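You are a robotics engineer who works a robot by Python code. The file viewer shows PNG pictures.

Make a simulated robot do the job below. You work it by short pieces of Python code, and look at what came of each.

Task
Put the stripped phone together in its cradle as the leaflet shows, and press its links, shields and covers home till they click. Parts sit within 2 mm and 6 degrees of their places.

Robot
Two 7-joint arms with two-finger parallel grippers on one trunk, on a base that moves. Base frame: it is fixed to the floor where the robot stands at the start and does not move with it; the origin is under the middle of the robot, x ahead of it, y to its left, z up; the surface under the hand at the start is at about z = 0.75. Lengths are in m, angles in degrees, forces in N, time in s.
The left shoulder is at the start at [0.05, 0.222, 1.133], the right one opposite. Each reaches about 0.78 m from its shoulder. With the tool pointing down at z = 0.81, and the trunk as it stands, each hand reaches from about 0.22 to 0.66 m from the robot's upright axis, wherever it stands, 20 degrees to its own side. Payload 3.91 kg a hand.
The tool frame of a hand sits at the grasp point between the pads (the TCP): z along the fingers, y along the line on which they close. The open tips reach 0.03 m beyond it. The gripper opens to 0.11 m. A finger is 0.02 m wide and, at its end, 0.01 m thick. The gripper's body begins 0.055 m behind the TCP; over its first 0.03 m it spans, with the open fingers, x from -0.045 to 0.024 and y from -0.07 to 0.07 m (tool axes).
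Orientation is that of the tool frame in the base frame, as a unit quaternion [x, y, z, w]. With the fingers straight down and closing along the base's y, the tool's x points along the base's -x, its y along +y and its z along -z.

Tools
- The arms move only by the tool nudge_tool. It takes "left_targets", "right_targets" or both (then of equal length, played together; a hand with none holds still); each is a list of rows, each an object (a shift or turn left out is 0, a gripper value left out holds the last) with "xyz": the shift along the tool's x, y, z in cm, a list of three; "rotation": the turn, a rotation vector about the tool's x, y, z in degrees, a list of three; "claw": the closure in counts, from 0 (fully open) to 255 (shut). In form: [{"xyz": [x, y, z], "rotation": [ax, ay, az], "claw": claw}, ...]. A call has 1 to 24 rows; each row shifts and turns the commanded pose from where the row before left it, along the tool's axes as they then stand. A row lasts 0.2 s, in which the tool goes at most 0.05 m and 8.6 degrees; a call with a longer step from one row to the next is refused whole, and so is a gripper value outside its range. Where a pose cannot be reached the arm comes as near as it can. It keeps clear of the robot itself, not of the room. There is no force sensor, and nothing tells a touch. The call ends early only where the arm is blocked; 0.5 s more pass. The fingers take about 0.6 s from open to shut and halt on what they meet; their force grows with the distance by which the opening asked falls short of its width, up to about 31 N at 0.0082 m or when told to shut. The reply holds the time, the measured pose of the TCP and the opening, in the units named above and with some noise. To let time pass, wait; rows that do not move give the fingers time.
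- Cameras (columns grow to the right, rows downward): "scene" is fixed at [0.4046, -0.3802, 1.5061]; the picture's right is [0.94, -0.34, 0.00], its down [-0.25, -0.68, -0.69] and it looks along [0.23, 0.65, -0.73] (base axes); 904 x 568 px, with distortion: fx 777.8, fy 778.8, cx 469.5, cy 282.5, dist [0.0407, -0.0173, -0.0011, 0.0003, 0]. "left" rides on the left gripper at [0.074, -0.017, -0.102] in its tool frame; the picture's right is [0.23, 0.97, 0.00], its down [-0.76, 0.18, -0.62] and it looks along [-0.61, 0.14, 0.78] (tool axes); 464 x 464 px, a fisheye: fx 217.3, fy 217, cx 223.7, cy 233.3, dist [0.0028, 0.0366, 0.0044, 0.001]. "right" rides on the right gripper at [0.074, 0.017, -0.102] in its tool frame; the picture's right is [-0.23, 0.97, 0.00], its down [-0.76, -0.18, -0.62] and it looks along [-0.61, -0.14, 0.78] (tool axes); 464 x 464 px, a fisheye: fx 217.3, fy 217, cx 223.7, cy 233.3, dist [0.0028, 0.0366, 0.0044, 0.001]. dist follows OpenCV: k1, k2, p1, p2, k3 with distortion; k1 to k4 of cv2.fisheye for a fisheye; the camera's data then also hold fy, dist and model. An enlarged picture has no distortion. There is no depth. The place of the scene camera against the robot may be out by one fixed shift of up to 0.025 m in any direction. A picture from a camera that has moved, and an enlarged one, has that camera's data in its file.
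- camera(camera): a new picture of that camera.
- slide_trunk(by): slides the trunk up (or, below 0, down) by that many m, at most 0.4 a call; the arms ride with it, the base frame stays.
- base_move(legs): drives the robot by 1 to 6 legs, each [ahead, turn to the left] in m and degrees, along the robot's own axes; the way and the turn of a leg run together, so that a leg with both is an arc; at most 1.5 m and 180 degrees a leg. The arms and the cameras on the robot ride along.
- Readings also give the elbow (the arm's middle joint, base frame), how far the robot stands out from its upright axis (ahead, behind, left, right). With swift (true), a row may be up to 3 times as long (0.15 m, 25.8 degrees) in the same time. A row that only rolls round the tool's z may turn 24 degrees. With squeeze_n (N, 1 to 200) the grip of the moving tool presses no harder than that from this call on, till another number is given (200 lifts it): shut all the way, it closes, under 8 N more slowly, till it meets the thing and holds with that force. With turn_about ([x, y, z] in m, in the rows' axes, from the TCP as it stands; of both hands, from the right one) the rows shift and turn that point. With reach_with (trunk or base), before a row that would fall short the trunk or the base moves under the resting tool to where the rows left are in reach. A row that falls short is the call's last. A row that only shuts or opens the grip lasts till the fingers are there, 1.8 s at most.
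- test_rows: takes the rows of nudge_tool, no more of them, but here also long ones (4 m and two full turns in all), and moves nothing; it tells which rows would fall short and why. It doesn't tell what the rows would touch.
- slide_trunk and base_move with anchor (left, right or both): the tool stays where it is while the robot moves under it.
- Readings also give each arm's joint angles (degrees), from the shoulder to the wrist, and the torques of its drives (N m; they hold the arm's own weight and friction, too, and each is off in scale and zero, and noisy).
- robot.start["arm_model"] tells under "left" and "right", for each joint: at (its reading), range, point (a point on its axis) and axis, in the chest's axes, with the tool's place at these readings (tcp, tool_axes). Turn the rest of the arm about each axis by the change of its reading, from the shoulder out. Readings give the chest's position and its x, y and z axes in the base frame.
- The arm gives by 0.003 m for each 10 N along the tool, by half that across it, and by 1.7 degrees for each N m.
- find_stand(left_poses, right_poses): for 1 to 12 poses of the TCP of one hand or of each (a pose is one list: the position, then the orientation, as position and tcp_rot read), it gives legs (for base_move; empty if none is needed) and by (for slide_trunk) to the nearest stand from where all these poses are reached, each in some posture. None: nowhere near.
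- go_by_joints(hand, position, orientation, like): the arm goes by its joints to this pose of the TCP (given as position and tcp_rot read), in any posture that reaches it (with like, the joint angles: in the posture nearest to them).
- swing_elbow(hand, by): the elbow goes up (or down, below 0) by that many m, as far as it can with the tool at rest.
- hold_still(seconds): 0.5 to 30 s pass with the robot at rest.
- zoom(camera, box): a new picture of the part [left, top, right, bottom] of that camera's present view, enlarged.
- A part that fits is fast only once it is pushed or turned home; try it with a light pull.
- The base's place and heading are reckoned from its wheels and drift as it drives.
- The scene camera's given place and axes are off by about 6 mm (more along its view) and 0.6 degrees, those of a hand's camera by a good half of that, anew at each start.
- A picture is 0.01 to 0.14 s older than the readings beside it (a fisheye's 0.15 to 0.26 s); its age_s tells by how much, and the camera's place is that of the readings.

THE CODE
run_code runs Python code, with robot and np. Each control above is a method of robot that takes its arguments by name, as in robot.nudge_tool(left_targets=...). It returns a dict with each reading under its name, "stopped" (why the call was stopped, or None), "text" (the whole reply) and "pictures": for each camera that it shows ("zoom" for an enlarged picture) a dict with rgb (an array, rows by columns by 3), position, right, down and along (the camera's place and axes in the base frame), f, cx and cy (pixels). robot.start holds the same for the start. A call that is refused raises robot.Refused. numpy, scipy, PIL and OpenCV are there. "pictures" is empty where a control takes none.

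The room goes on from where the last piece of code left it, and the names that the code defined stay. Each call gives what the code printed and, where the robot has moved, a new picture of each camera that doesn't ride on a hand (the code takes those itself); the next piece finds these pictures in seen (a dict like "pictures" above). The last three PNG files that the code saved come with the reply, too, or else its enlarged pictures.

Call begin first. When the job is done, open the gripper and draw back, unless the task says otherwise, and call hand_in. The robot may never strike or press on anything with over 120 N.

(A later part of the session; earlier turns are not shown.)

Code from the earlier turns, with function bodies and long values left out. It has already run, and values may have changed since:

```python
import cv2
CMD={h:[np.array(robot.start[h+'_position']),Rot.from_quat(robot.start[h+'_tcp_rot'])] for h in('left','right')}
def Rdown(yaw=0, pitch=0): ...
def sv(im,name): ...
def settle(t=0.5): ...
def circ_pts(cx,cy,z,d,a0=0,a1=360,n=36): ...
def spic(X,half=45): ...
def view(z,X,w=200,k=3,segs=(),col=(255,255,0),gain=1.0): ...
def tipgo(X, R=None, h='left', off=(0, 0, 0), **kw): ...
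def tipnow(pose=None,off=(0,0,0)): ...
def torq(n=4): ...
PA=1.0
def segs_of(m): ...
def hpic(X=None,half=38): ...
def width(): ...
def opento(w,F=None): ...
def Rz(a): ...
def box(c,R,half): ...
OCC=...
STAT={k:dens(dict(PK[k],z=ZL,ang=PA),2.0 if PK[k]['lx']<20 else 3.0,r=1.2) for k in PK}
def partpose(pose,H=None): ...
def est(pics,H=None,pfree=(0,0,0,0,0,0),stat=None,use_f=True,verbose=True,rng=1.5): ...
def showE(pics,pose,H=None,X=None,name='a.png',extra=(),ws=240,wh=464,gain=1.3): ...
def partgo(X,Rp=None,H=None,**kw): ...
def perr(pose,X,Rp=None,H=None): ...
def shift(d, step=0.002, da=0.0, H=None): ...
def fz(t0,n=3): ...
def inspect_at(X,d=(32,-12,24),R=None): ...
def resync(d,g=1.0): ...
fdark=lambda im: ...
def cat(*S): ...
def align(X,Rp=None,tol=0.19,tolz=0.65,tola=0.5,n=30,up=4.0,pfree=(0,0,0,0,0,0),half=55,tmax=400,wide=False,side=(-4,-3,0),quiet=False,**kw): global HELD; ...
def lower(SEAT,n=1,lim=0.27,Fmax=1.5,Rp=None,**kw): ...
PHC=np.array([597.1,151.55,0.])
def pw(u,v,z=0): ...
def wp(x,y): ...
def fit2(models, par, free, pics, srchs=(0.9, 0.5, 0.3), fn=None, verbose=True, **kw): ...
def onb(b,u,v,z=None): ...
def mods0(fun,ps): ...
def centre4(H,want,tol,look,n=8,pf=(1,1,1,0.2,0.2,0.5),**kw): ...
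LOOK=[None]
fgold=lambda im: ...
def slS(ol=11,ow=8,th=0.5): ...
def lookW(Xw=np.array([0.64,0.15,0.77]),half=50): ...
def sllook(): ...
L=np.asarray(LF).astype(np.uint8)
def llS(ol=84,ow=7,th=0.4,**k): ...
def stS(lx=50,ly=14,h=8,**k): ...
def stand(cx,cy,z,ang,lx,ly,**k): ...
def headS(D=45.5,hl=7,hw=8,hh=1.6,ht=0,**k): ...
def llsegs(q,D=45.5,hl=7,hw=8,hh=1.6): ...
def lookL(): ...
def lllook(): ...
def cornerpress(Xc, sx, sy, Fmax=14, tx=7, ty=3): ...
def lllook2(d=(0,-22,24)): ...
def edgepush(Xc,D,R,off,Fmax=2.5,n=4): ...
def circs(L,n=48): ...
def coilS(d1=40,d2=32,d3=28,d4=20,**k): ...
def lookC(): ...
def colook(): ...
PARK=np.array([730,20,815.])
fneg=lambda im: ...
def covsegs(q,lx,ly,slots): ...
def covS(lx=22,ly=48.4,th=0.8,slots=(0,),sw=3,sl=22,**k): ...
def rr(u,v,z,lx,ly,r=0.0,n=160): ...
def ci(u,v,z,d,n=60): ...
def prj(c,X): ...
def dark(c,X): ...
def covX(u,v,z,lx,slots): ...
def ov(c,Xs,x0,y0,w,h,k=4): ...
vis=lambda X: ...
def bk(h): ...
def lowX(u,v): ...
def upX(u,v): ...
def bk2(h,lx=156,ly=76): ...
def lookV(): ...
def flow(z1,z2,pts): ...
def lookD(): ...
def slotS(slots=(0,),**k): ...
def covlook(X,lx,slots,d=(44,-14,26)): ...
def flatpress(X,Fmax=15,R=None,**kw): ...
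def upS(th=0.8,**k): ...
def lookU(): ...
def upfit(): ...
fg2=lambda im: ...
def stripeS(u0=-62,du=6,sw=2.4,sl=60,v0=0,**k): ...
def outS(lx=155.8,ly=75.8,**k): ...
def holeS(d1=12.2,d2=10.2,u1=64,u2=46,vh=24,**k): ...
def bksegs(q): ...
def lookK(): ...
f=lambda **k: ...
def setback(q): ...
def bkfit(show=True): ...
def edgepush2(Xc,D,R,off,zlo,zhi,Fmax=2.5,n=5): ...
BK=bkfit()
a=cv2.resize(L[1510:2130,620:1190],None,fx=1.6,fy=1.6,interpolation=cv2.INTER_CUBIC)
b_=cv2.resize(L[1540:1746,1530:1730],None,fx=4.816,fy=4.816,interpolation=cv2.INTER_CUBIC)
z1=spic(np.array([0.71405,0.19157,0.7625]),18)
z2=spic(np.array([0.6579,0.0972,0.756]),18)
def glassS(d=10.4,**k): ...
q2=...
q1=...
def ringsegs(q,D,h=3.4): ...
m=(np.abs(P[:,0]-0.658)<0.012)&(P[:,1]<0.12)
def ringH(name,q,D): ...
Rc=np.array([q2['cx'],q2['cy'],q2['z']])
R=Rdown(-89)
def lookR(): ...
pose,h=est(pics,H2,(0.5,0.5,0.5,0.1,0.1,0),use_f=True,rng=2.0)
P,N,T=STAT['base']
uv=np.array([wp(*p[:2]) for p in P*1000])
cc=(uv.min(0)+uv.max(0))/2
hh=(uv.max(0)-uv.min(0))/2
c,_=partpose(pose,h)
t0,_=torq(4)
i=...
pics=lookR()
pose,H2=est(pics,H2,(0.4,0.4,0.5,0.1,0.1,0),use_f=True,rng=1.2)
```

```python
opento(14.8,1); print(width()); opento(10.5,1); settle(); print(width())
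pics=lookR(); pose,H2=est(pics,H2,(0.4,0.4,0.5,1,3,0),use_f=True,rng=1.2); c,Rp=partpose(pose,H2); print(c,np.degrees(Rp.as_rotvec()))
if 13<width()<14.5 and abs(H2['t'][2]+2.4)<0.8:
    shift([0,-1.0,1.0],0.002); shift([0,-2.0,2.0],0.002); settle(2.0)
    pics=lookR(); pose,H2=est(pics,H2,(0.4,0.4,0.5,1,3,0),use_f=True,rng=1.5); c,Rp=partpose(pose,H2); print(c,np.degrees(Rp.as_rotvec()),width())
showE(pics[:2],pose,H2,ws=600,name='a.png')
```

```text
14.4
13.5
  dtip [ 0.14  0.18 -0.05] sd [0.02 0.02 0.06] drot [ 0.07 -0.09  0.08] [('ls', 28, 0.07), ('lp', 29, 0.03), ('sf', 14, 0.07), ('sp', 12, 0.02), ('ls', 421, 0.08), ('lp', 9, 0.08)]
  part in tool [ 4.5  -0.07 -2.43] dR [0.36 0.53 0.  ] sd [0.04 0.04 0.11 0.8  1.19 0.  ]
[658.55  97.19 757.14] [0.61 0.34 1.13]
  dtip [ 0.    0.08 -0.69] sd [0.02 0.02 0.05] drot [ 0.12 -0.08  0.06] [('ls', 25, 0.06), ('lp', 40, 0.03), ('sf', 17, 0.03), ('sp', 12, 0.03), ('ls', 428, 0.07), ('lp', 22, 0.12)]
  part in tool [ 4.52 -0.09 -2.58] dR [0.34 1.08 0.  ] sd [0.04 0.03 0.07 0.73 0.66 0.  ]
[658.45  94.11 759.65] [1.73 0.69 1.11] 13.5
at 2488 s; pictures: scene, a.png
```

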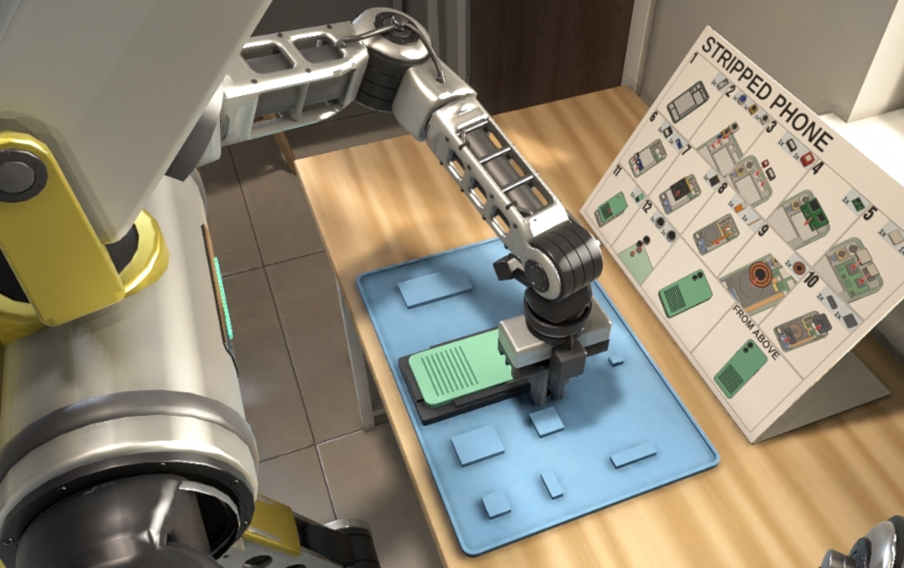

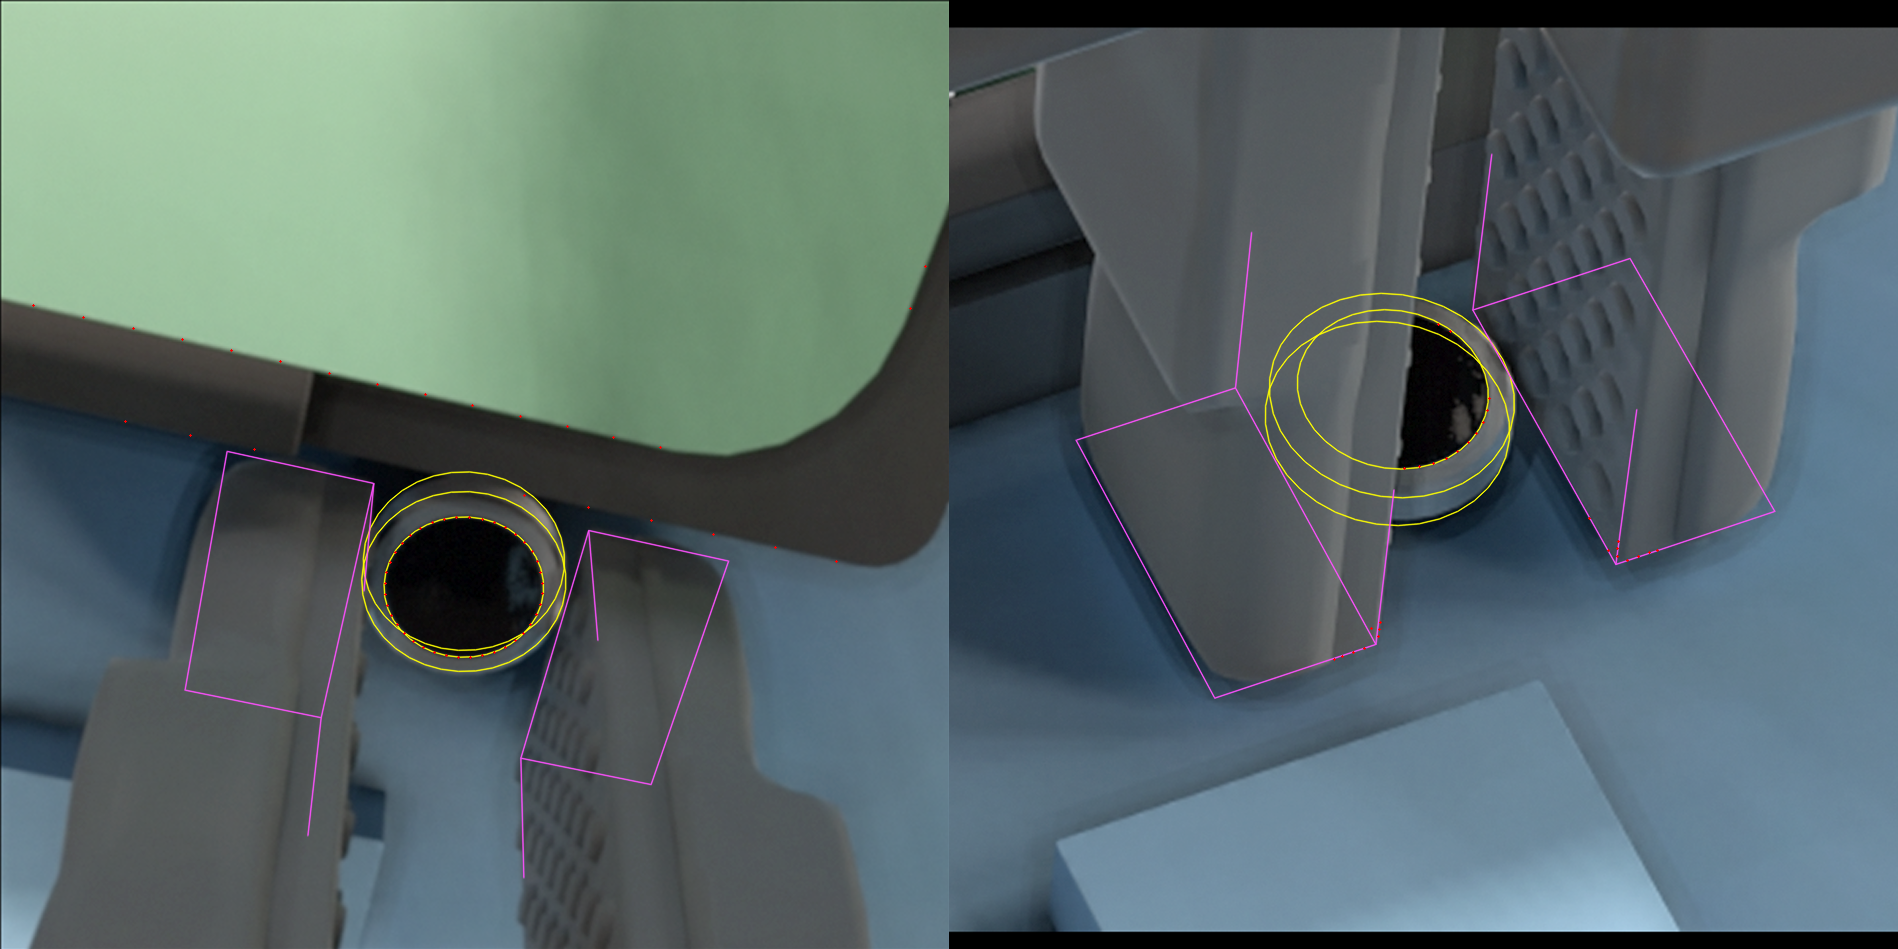

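```python
HELD=H2; e=onb(BK,46,24); SEAT=np.array([e['cx'],e['cy'],779.7]); print(SEAT)
shift([0,0,34.0],0.004); Rs=partpose(CMD['left'])[1]
partgo(SEAT+[0,0,14],Rs,step=0.012); partgo(SEAT+[0,0,5],Rs,step=0.003); settle()
def lookR2():
    X=tipnow()/1000; U=CMD['left'][1]; c=np.array([0.59,0.152,X[2]])-X; c*=min(1,0.03/np.linalg.norm(c))
    return [hpic(X+U.apply([0.008,0,0.003]),55),spic(X+U.apply([0,0,0.002]),35),hpic(X+c+U.apply([0.008,0,0]),125)]
LOOK[0]=lookR2
pics=lookR2(); pose,h=est(pics,HELD,(0.3,0.3,0.3,1,2,0),use_f=False,rng=2.0); print(perr(pose,SEAT,Rz(PA),h),width())
hs=[dict(onb(BK,46,24,776.5),d=10.3),dict(onb(BK,64,24,776.5),d=12.3)]
showE(pics[:2],pose,h,ws=600,name='a.png',extra=hs)
```

```text
[642.82 175.94 779.7 ]
  dtip [ 0.1  -0.47  0.45] sd [0.03 0.04 0.09] drot [ 0.01 -0.17  0.06] [('ls', 42, 0.04), ('lp', 40, 0.04), ('sp', 15, 0.04), ('ls', 269, 0.09), ('lp', 27, 0.17)]
  part in tool [ 4.47 -0.07 -2.5 ] dR [-0.2   1.28  0.  ] sd [0.05 0.04 0.1  0.73 0.67 0.  ]
(array([ 0.08, -0.5 ,  5.34]), array([2.91, 0.44, 0.12])) 13.5
at 2493 s; pictures: scene, a.png
```

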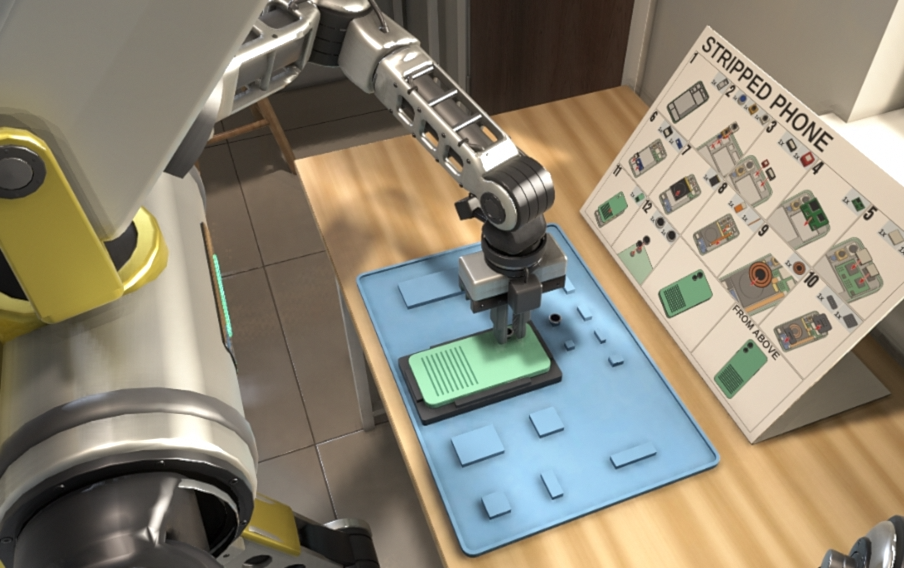

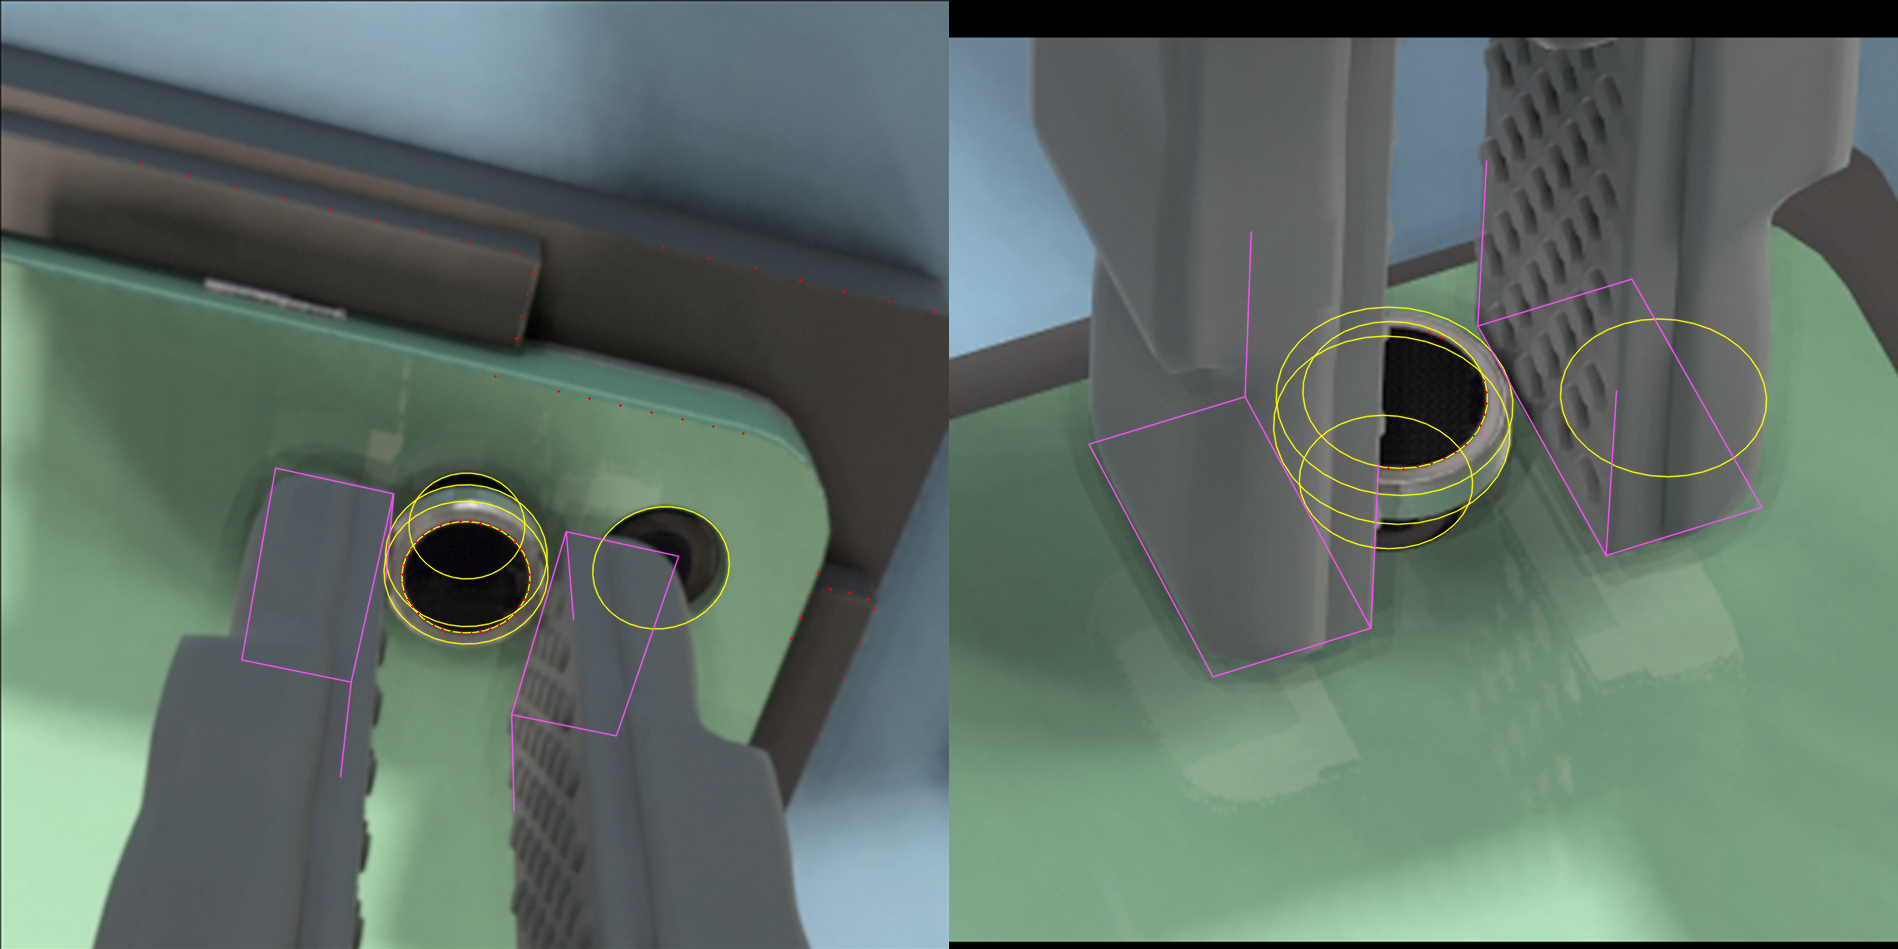

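```python
HELD=dict(h,R=HELD['R']); resync(tipnow(pose)-tipnow(),0.8); Rs=partpose(CMD['left'])[1]
partgo(SEAT+[0,0,2.4],Rs,step=0.002)
pics,pose,ok=align(SEAT+[0,0,2.4],Rs,tol=0.25,tola=5,n=14,up=3.0)
def ringlook(X,d,D,dd=(34,-14,24),R=None):
    zh,zs,zw=inspect_at(X,d=dd,R=R); zs=spic(X/1000,25)
    q=fit2(mods0(lambda **k:glassS(d),[zh,zs]),dict(cx=X[0],cy=X[1],z=X[2],ang=0,sx=0,sy=0),['cx','cy','z'],[zh,zs],fn=fdark,tl=0.2,srchs=(1.0,0.5,0.3))
    print('  on cover',Rz(-BK['ang']).apply([q['cx']-BK['cx'],q['cy']-BK['cy'],q['z']-776.5]).round(2)); q['d']=d
    S=ringsegs(q,D,3.2); sv(np.hstack([view(zh,X/1000,400,2.3,S,gain=1.3),view(zs,X/1000,500,1.84,S,gain=1.3)[:919,:919]]),'a.png'); return q
if ok:
    good,F,pics,pose=lower(SEAT,2,lim=0.45,Fmax=0.5,Rp=Rs); e,_=perr(pose,SEAT,Rs)
    if np.abs(e[:2]).max()<0.5 and e[2]<1.2:
        opento(17.5,1); settle(); shift([0,0,5.0],0.002); shift([0,0,14.0],0.005); HELD=None; LOOK[0]=None
        RG2=ringlook(SEAT,q2['d'],14)
```

```text
dtip [ 0.11 -0.37 -0.36] sd [0.03 0.03 0.05] drot [ 0.05 -0.12  0.08] [('ls', 38, 0.04), ('lp', 40, 0.05), ('sp', 16, 0.04), ('ls', 286, 0.09), ('lp', 22, 0.19)]
0: 0.06 -0.39 -0.31 a0.1 | 1: 0.27 -0.07 -0.59 a0.1 | 2: 0.27 -0.09 -0.94 a0.1 | 3: 0.36 -0.22 0.38 a0.1 | 4: 0.09 -0.16 0.65 a0.1 | 5: 0.11 -0.20 -0.37 a0.1 OK dt [-0.07 -0.03  0.08] tilt [ 0.02 -0.11] 74
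err [ 0.16 -0.3   1.17] [ 0.03 -0.17  0.06]
F [-0.   0.  -0.1]
err [ 0.14 -0.23  0.06] [ 0.02 -0.1   0.08]
F [ 0.  0. -0.]
  dtip [-0.5   0.24  0.03] sd [0.04 0.04 0.1 ] drot [ 0.02 -0.03  0.03] [('ls', 40, 0.03), ('ls', 396, 0.07)]
{'cx': 642.93, 'cy': 175.64, 'z': 779.19} n [40, 40] med 0.029
  on cover [46.1  23.69  2.69]
at 2516 s; pictures: scene, a.png
```

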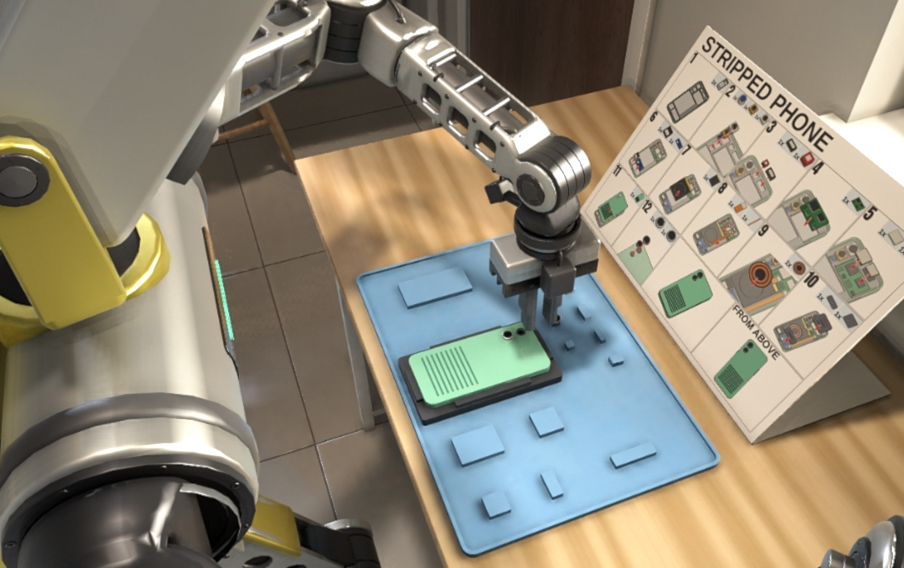

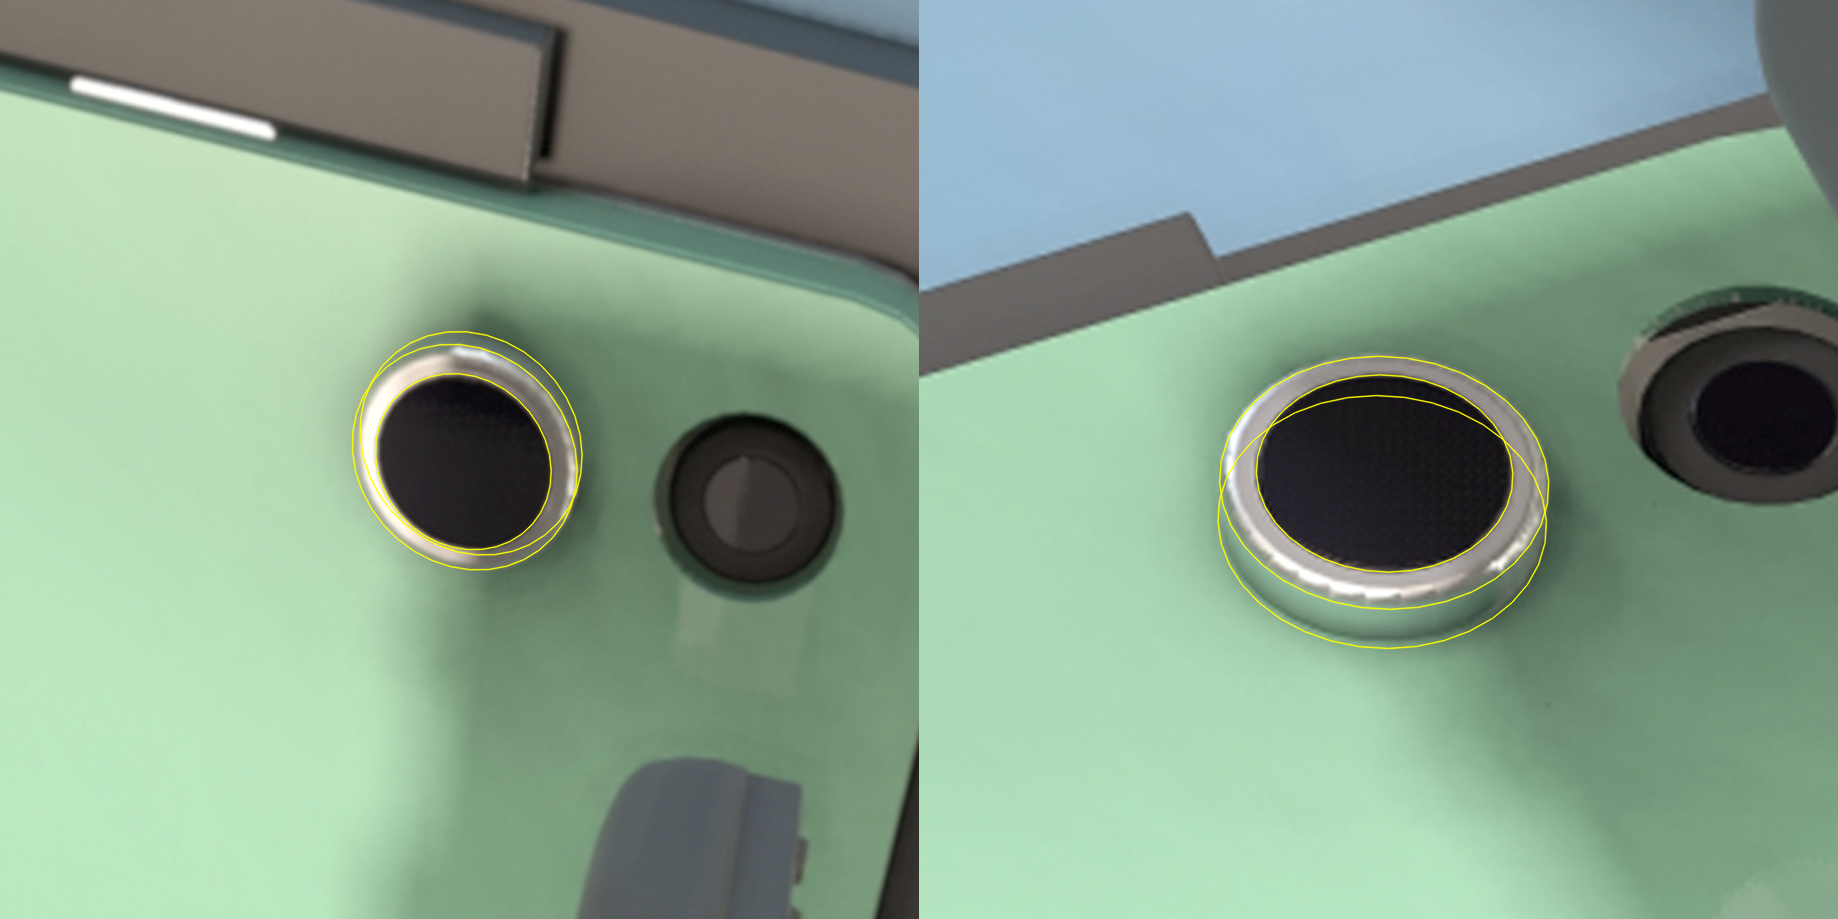

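```python
opento(0,10); S2=SEAT.copy(); S2[2]=779.3
OCC['r2']=box([RG2['cx'],RG2['cy'],777.9],Rz(PA),[6,6,1.4])
flatpress([RG2['cx'],RG2['cy'],779.3],13)
def bkfit2():
    if tipnow()[2]<799: tipgo(np.r_[tipnow()[:2],800],step=0.006)
    tipgo(PARK,Rdown(-89)); settle()
    zk=[spic(np.r_[pw(u,0)[:2],775]/1000,50) for u in(-38,40)]
    f=lambda **k:cat(stripeS(-62,6,2.4,60,0))
    q=fit2(mods0(f,zk[:1]),dict(BK,z=776.5,sx=0,sy=0),['cx','cy','ang'],zk[:1],fn=fg2,tl=0.3); setback(q); return q
def ringrel(u,d):
    e=onb(BK,u,24); zs=spic(np.array([e['cx'],e['cy'],779])/1000,25)
    q=fit2(mods0(lambda **k:glassS(d),[zs]),dict(cx=e['cx'],cy=e['cy'],z=779.2,ang=0,sx=0,sy=0),['cx','cy'],[zs],fn=fdark,tl=0.2,srchs=(1.5,0.8,0.4,0.3))
    print('  on cover',Rz(-BK['ang']).apply([q['cx']-BK['cx'],q['cy']-BK['cy'],0]).round(2)); sv(zs['rgb'],'a.png'); return dict(q,d=d)
BK=bkfit2(); RG2=ringrel(46,q2['d'])
```

```text
dtip [0.43 0.37 0.3 ] sd [0.04 0.04 0.07] drot [ 0.06 -0.14  0.02] [('ls', 64, 0.13), ('ls', 219, 0.06)]
over err [0.39 0.34 0.35]
cmd 780.4 F [-0.1 -0.   0.1] tip nan
cmd 779.4 F [0.2 0.2 0.5] tip nan
cmd 778.4 F [-0.2  1.6  2.4] tip nan
cmd 777.4 F [-0.   2.8  4.6] tip nan
cmd 776.4 F [-0.7  3.2  7.1] tip nan
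cmd 775.4 F [-1.3  3.5  9.3] tip nan
cmd 774.4 F [-1.7  3.9 11.4] tip nan
cmd 773.4 F [-2.   4.2 13.4] tip nan
{'cx': 597.54, 'cy': 151.16, 'ang': 0.9} n [216] med 0.012
{'cx': 643.07, 'cy': 175.87} n [40] med 0.015
  on cover [45.91 24.    0.  ]
at 2540 s; pictures: scene, a.png
```

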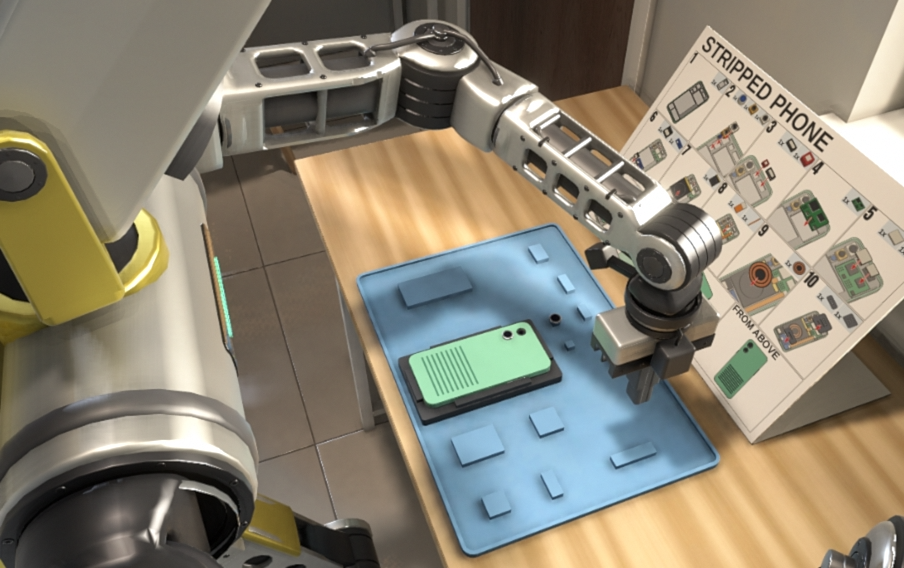

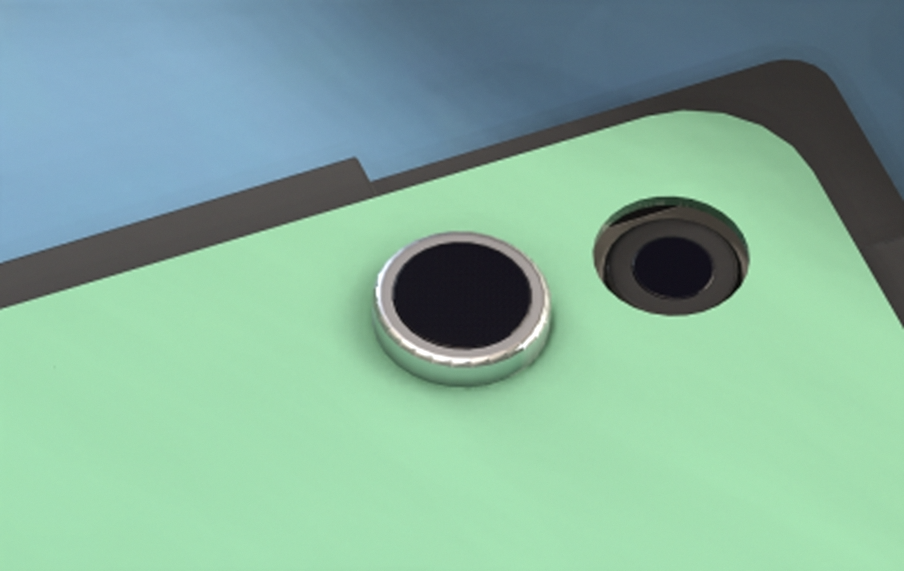

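```python
PHC[:2]=[BK['cx'],BK['cy']]
z1=spic(np.array([0.7146,0.1913,0.7625]),18)
q1=fit2(mods0(glassS,[z1]),dict(q1,cx=714.75,cy=191.6,z=763.8),['cx','cy','d'],[z1],fn=fdark,tl=0.2,srchs=(0.7,0.4,0.3))
Rc=np.array([q1['cx'],q1['cy'],q1['z']]); R=Rdown(-89)
tipgo(np.r_[Rc[:2]+[0,-2.5],805],R); opento(21,10); tipgo(Rc+[0,-2.5,10],step=0.008); tipgo(Rc+[0,-2.5,3.5],step=0.002); settle()
def lookR3():
    X=tipnow()/1000; U=CMD['left'][1]
    return [hpic(X+U.apply([0.004,0,0.003]),45),spic(X+U.apply([0,0,0.002]),35),hpic(X+[-0.05,-0.01,0],130)]
H1=ringH('r1',q1,16.0); H1.update(t=R.inv().apply(Rc-tipnow()),R=R.inv()*Rz(PA),h=2.9)
pics,pose,H1=centre4(H1,(2.5,0,2.9),(0.8,0.3,0.45),lookR3,n=8,pf=(0.7,0.7,0.7,0.1,0.1,0),use_f=True)
showE(pics[:2],pose,H1,ws=600,name='a.png')
```

```text
{'cx': 714.83, 'cy': 191.61, 'd': 12.89} n [40] med 0.013
0 in tool [2.47 0.51 2.83] part [714.7 191.4 764.1] rel [ 0.   -0.01  1.07] tool [  0.    -0.03 -88.94] {'lp': 40, 'sf': 25, 'sp': 27, 'ls': 216}
1 in tool [2.5  0.45 3.01] part [714.69 191.38 764.13] rel [ 0.03 -0.03  1.05] tool [  0.02  -0.04 -88.96] {'lp': 40, 'sf': 25, 'sp': 27, 'ls': 221}
2 in tool [2.53 0.42 3.05] part [714.62 191.25 764.3 ] rel [-0.   -0.1   1.08] tool [  0.05  -0.14 -88.93] {'lp': 40, 'sf': 25, 'sp': 27, 'ls': 238}
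3 in tool [ 2.72 -0.13  2.36] part [714.59 191.18 764.38] rel [ 0.08 -0.13  1.03] tool [  0.13  -0.11 -88.98] {'lp': 40, 'sf': 25, 'sp': 25, 'ls': 240}
4 in tool [ 2.05 -0.26  2.83] part [714.63 191.26 764.28] rel [ 0.06 -0.1   1.03] tool [  0.08  -0.12 -88.98] {'lp': 40, 'sf': 25, 'sp': 26, 'ls': 242}
at 2554 s; pictures: scene, a.png
```

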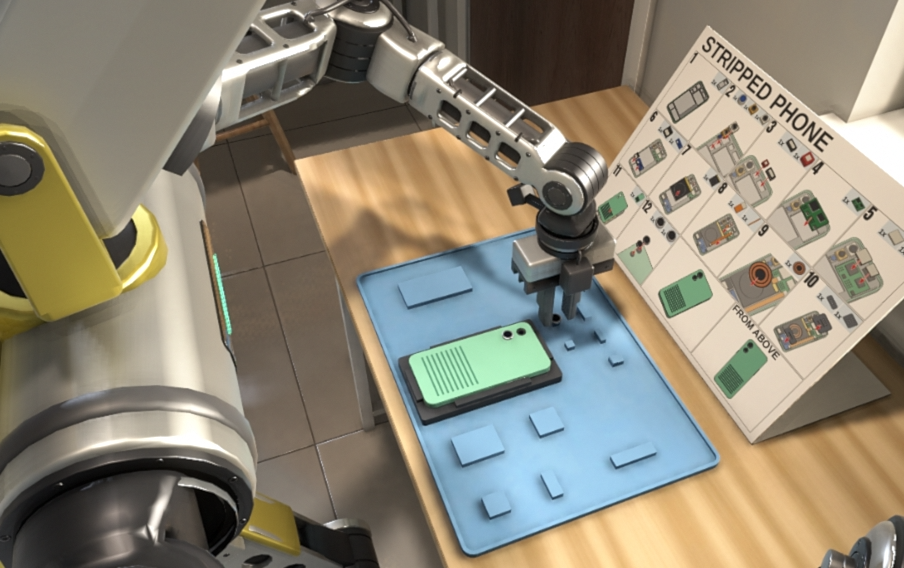

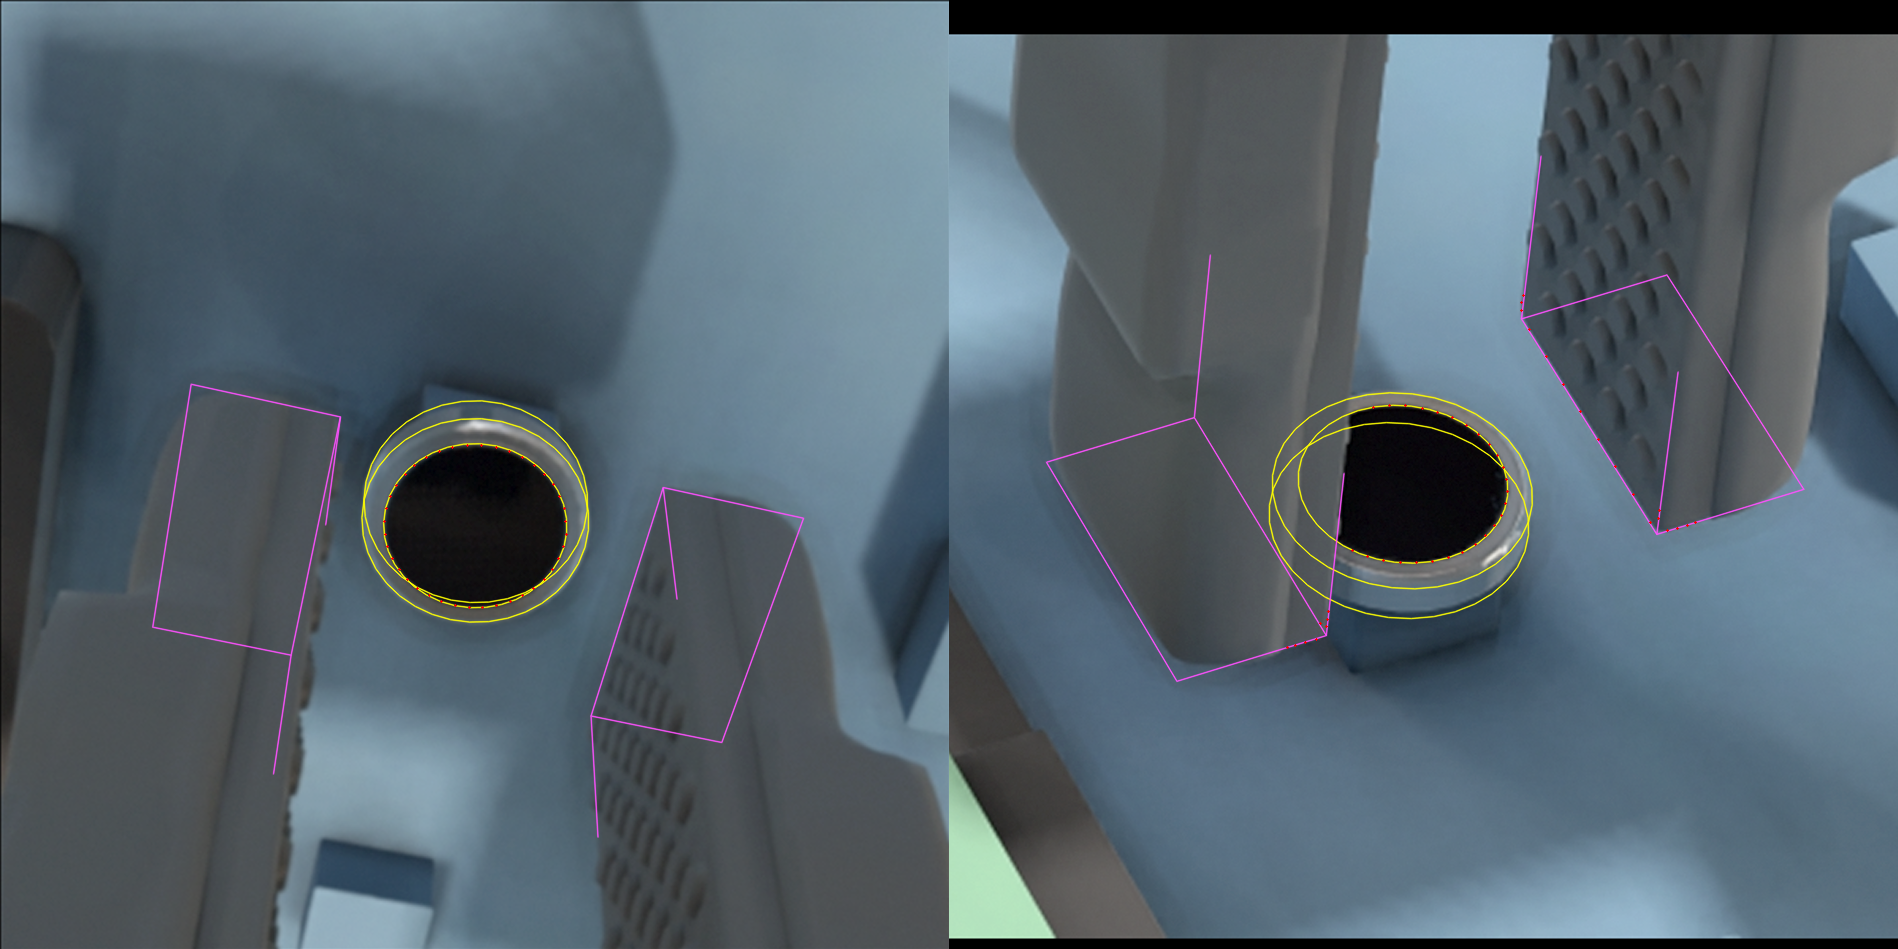

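```python
t0,_=torq(3)
for i in range(5): shift([0,0,-0.98])
print(fz(t0,2).round(1))
H1=dict(H1,t=H1['t']-[0,0,4.9])
pics=lookR3(); pose,H1=est(pics,H1,(0.4,0.4,0.5,0.1,0.1,0),use_f=True,rng=1.2); print(partpose(pose,H1)[0])
if -2.8<H1['t'][2]<-1.5 and abs(H1['t'][1])<0.7:
    opento(16.8,1); print(width()); opento(12.5,1); settle(); print(width())
    pics=lookR3(); pose,H1=est(pics,H1,(0.4,0.4,0.5,1,3,0),use_f=True,rng=1.2); c,Rp=partpose(pose,H1); print(c,np.degrees(Rp.as_rotvec()))
    if 15<width()<16.5 and abs(H1['t'][2]+2.1)<0.9:
        shift([0,0,3.0],0.001); settle(2.0)
        pics=lookR3(); pose,H1=est(pics,H1,(0.4,0.4,0.5,1,3,0),use_f=True,rng=1.5); c,Rp=partpose(pose,H1); print(c,np.degrees(Rp.as_rotvec()),width())
showE(pics[:2],pose,H1,ws=600,name='a.png')
```

```text
[ 0.1 -0.2 -0.1]
  dtip [ 0.01 -0.23 -0.14] sd [0.03 0.05 0.06] drot [-0.03 -0.12  0.03] [('lp', 40, 0.06), ('sf', 25, 0.05), ('sp', 25, 0.02), ('ls', 222, 0.06), ('lp', 10, 0.11)]
  part in tool [ 2.54 -0.09 -2.16] dR [0.01 0.02 0.  ] sd [0.04 0.04 0.07 0.1  0.1  0.  ]
[714.67 191.31 764.22]
17.2
15.4
  dtip [-0.07 -0.33 -0.1 ] sd [0.04 0.05 0.06] drot [-0.04 -0.16  0.01] [('lp', 39, 0.02), ('sf', 21, 0.05), ('sp', 21, 0.03), ('ls', 232, 0.06), ('lp', 19, 0.16)]
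  part in tool [ 2.6  -0.15 -2.38] dR [0.42 1.38 0.  ] sd [0.04 0.03 0.07 0.58 0.51 0.  ]
[714.52 191.28 764.49] [1.45 0.36 1.06]
  dtip [-0.3  -0.47  0.56] sd [0.03 0.05 0.06] drot [-0.01 -0.18  0.02] [('lp', 39, 0.01), ('sf', 19, 0.03), ('sp', 21, 0.03), ('ls', 239, 0.07), ('lp', 22, 0.08)]
  part in tool [ 2.61 -0.17 -2.41] dR [0.26 0.01 0.  ] sd [0.04 0.03 0.07 0.57 0.51 0.  ]
[714.28 191.15 768.17] [1.49 0.6  1.07] 15.4
at 2568 s; pictures: scene, a.png
```

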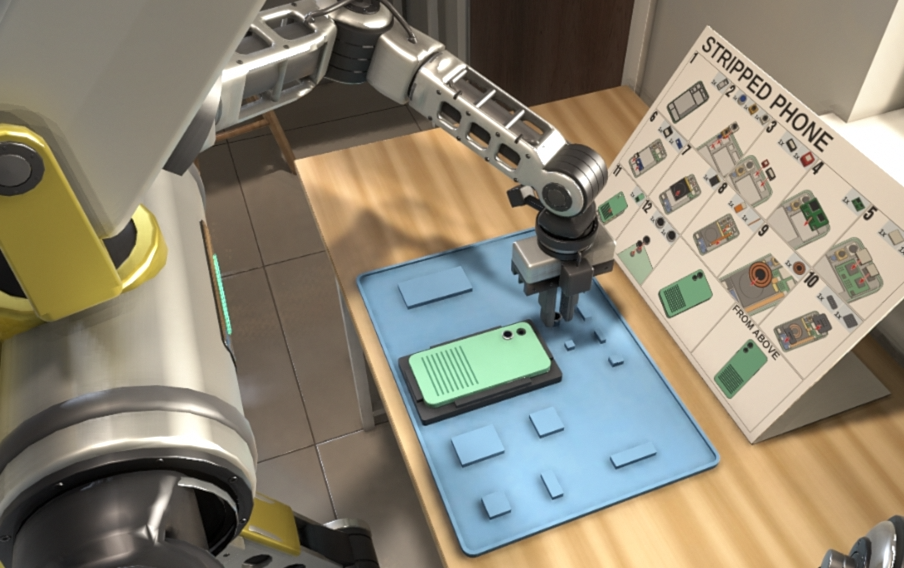

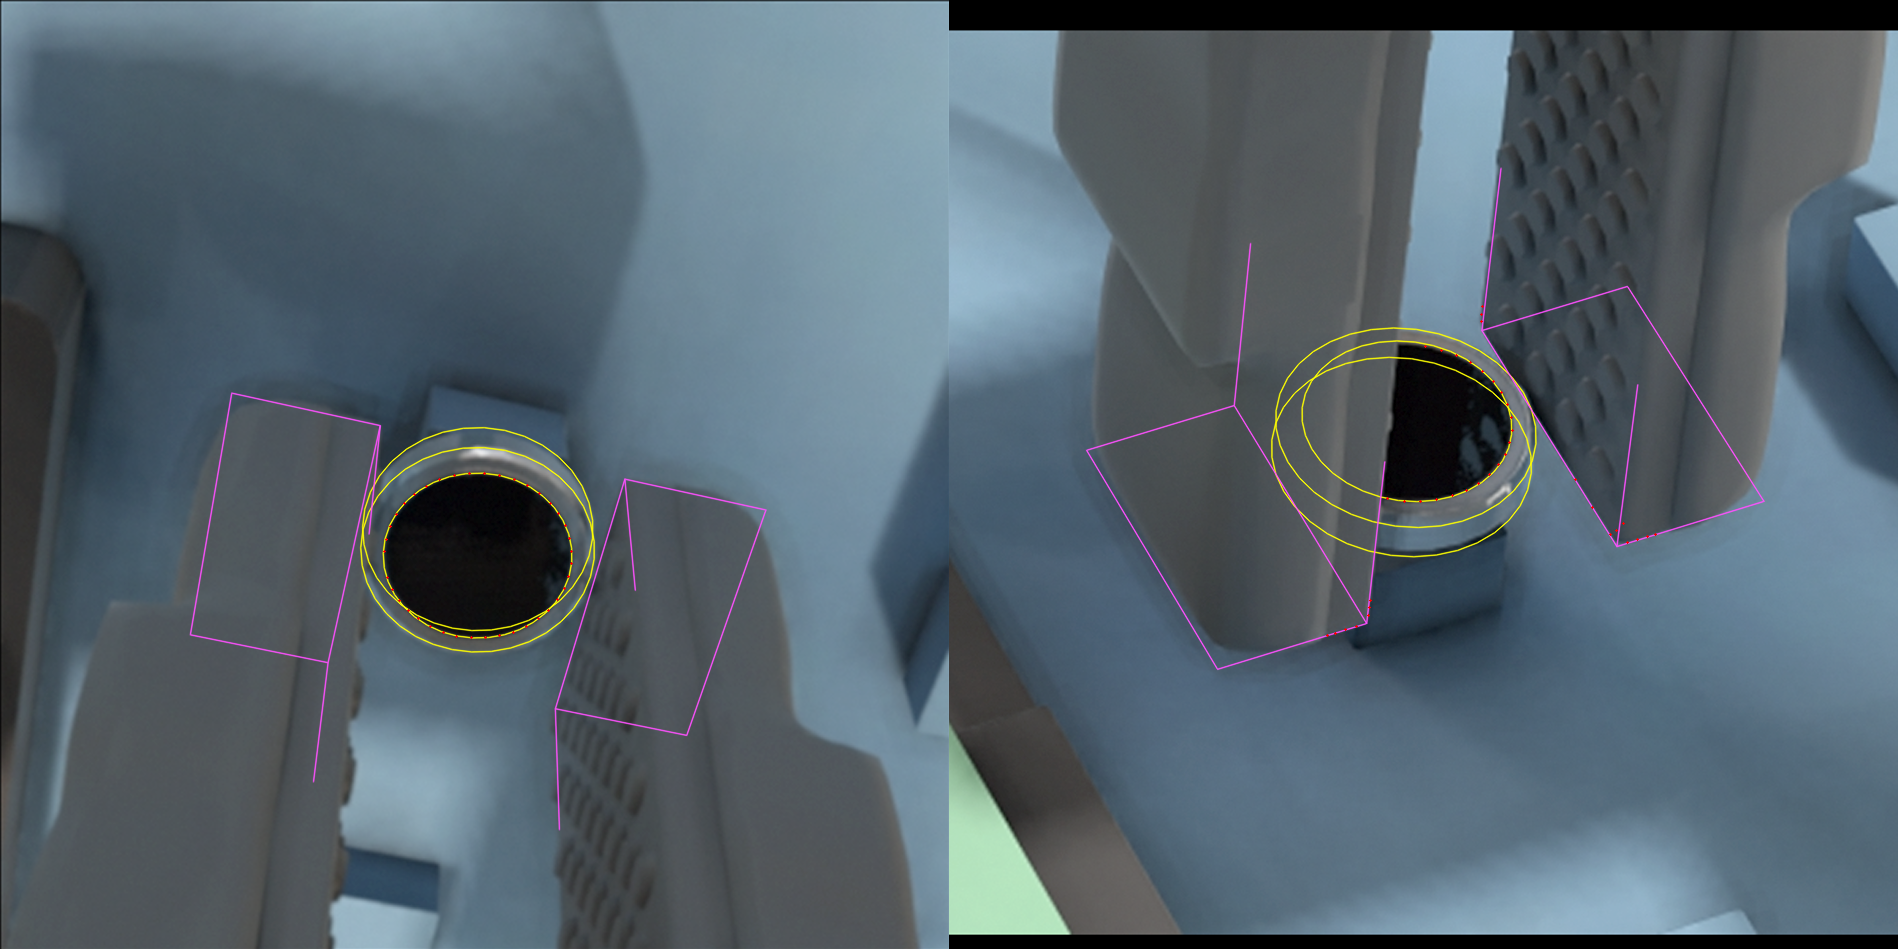

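```python
HELD=H1; e=onb(BK,64,24); SEAT=np.array([e['cx'],e['cy'],779.3]); print(SEAT)
STAT['r2g']=circ_pts(RG2['cx'],RG2['cy'],779.2,q2['d'],n=30)
shift([0,0,28.0],0.004); Rs=Rz(90)*partpose(CMD['left'])[1]
partgo(SEAT+[0,0,17],Rs,step=0.006,rstep=6); partgo(SEAT+[0,0,6],Rs,step=0.003); settle()
LOOK[0]=lookR2
pics=lookR2(); pose,h=est(pics,HELD,use_f=False,rng=2.0); print(perr(pose,SEAT,Rs,h),width())
hs=[dict(onb(BK,46,24,779.2),d=10.9),dict(onb(BK,64,24,776.5),d=12.3)]
showE(pics[:2],pose,h,ws=600,name='a.png',extra=hs)
```

```text
[661.16 176.16 779.3 ]
  dtip [-0.04 -0.53 -0.1 ] sd [0.02 0.03 0.07] drot [ 0.14  0.07 -0.11] [('ls', 67, 0.09), ('lp', 39, 0.04), ('sp', 13, 0.06), ('ls', 347, 0.07), ('lp', 27, 0.14)]
(array([-0.05, -0.57,  5.85]), array([ 0.1 ,  0.02, -0.11])) 15.4
at 2575 s; pictures: scene, a.png
```

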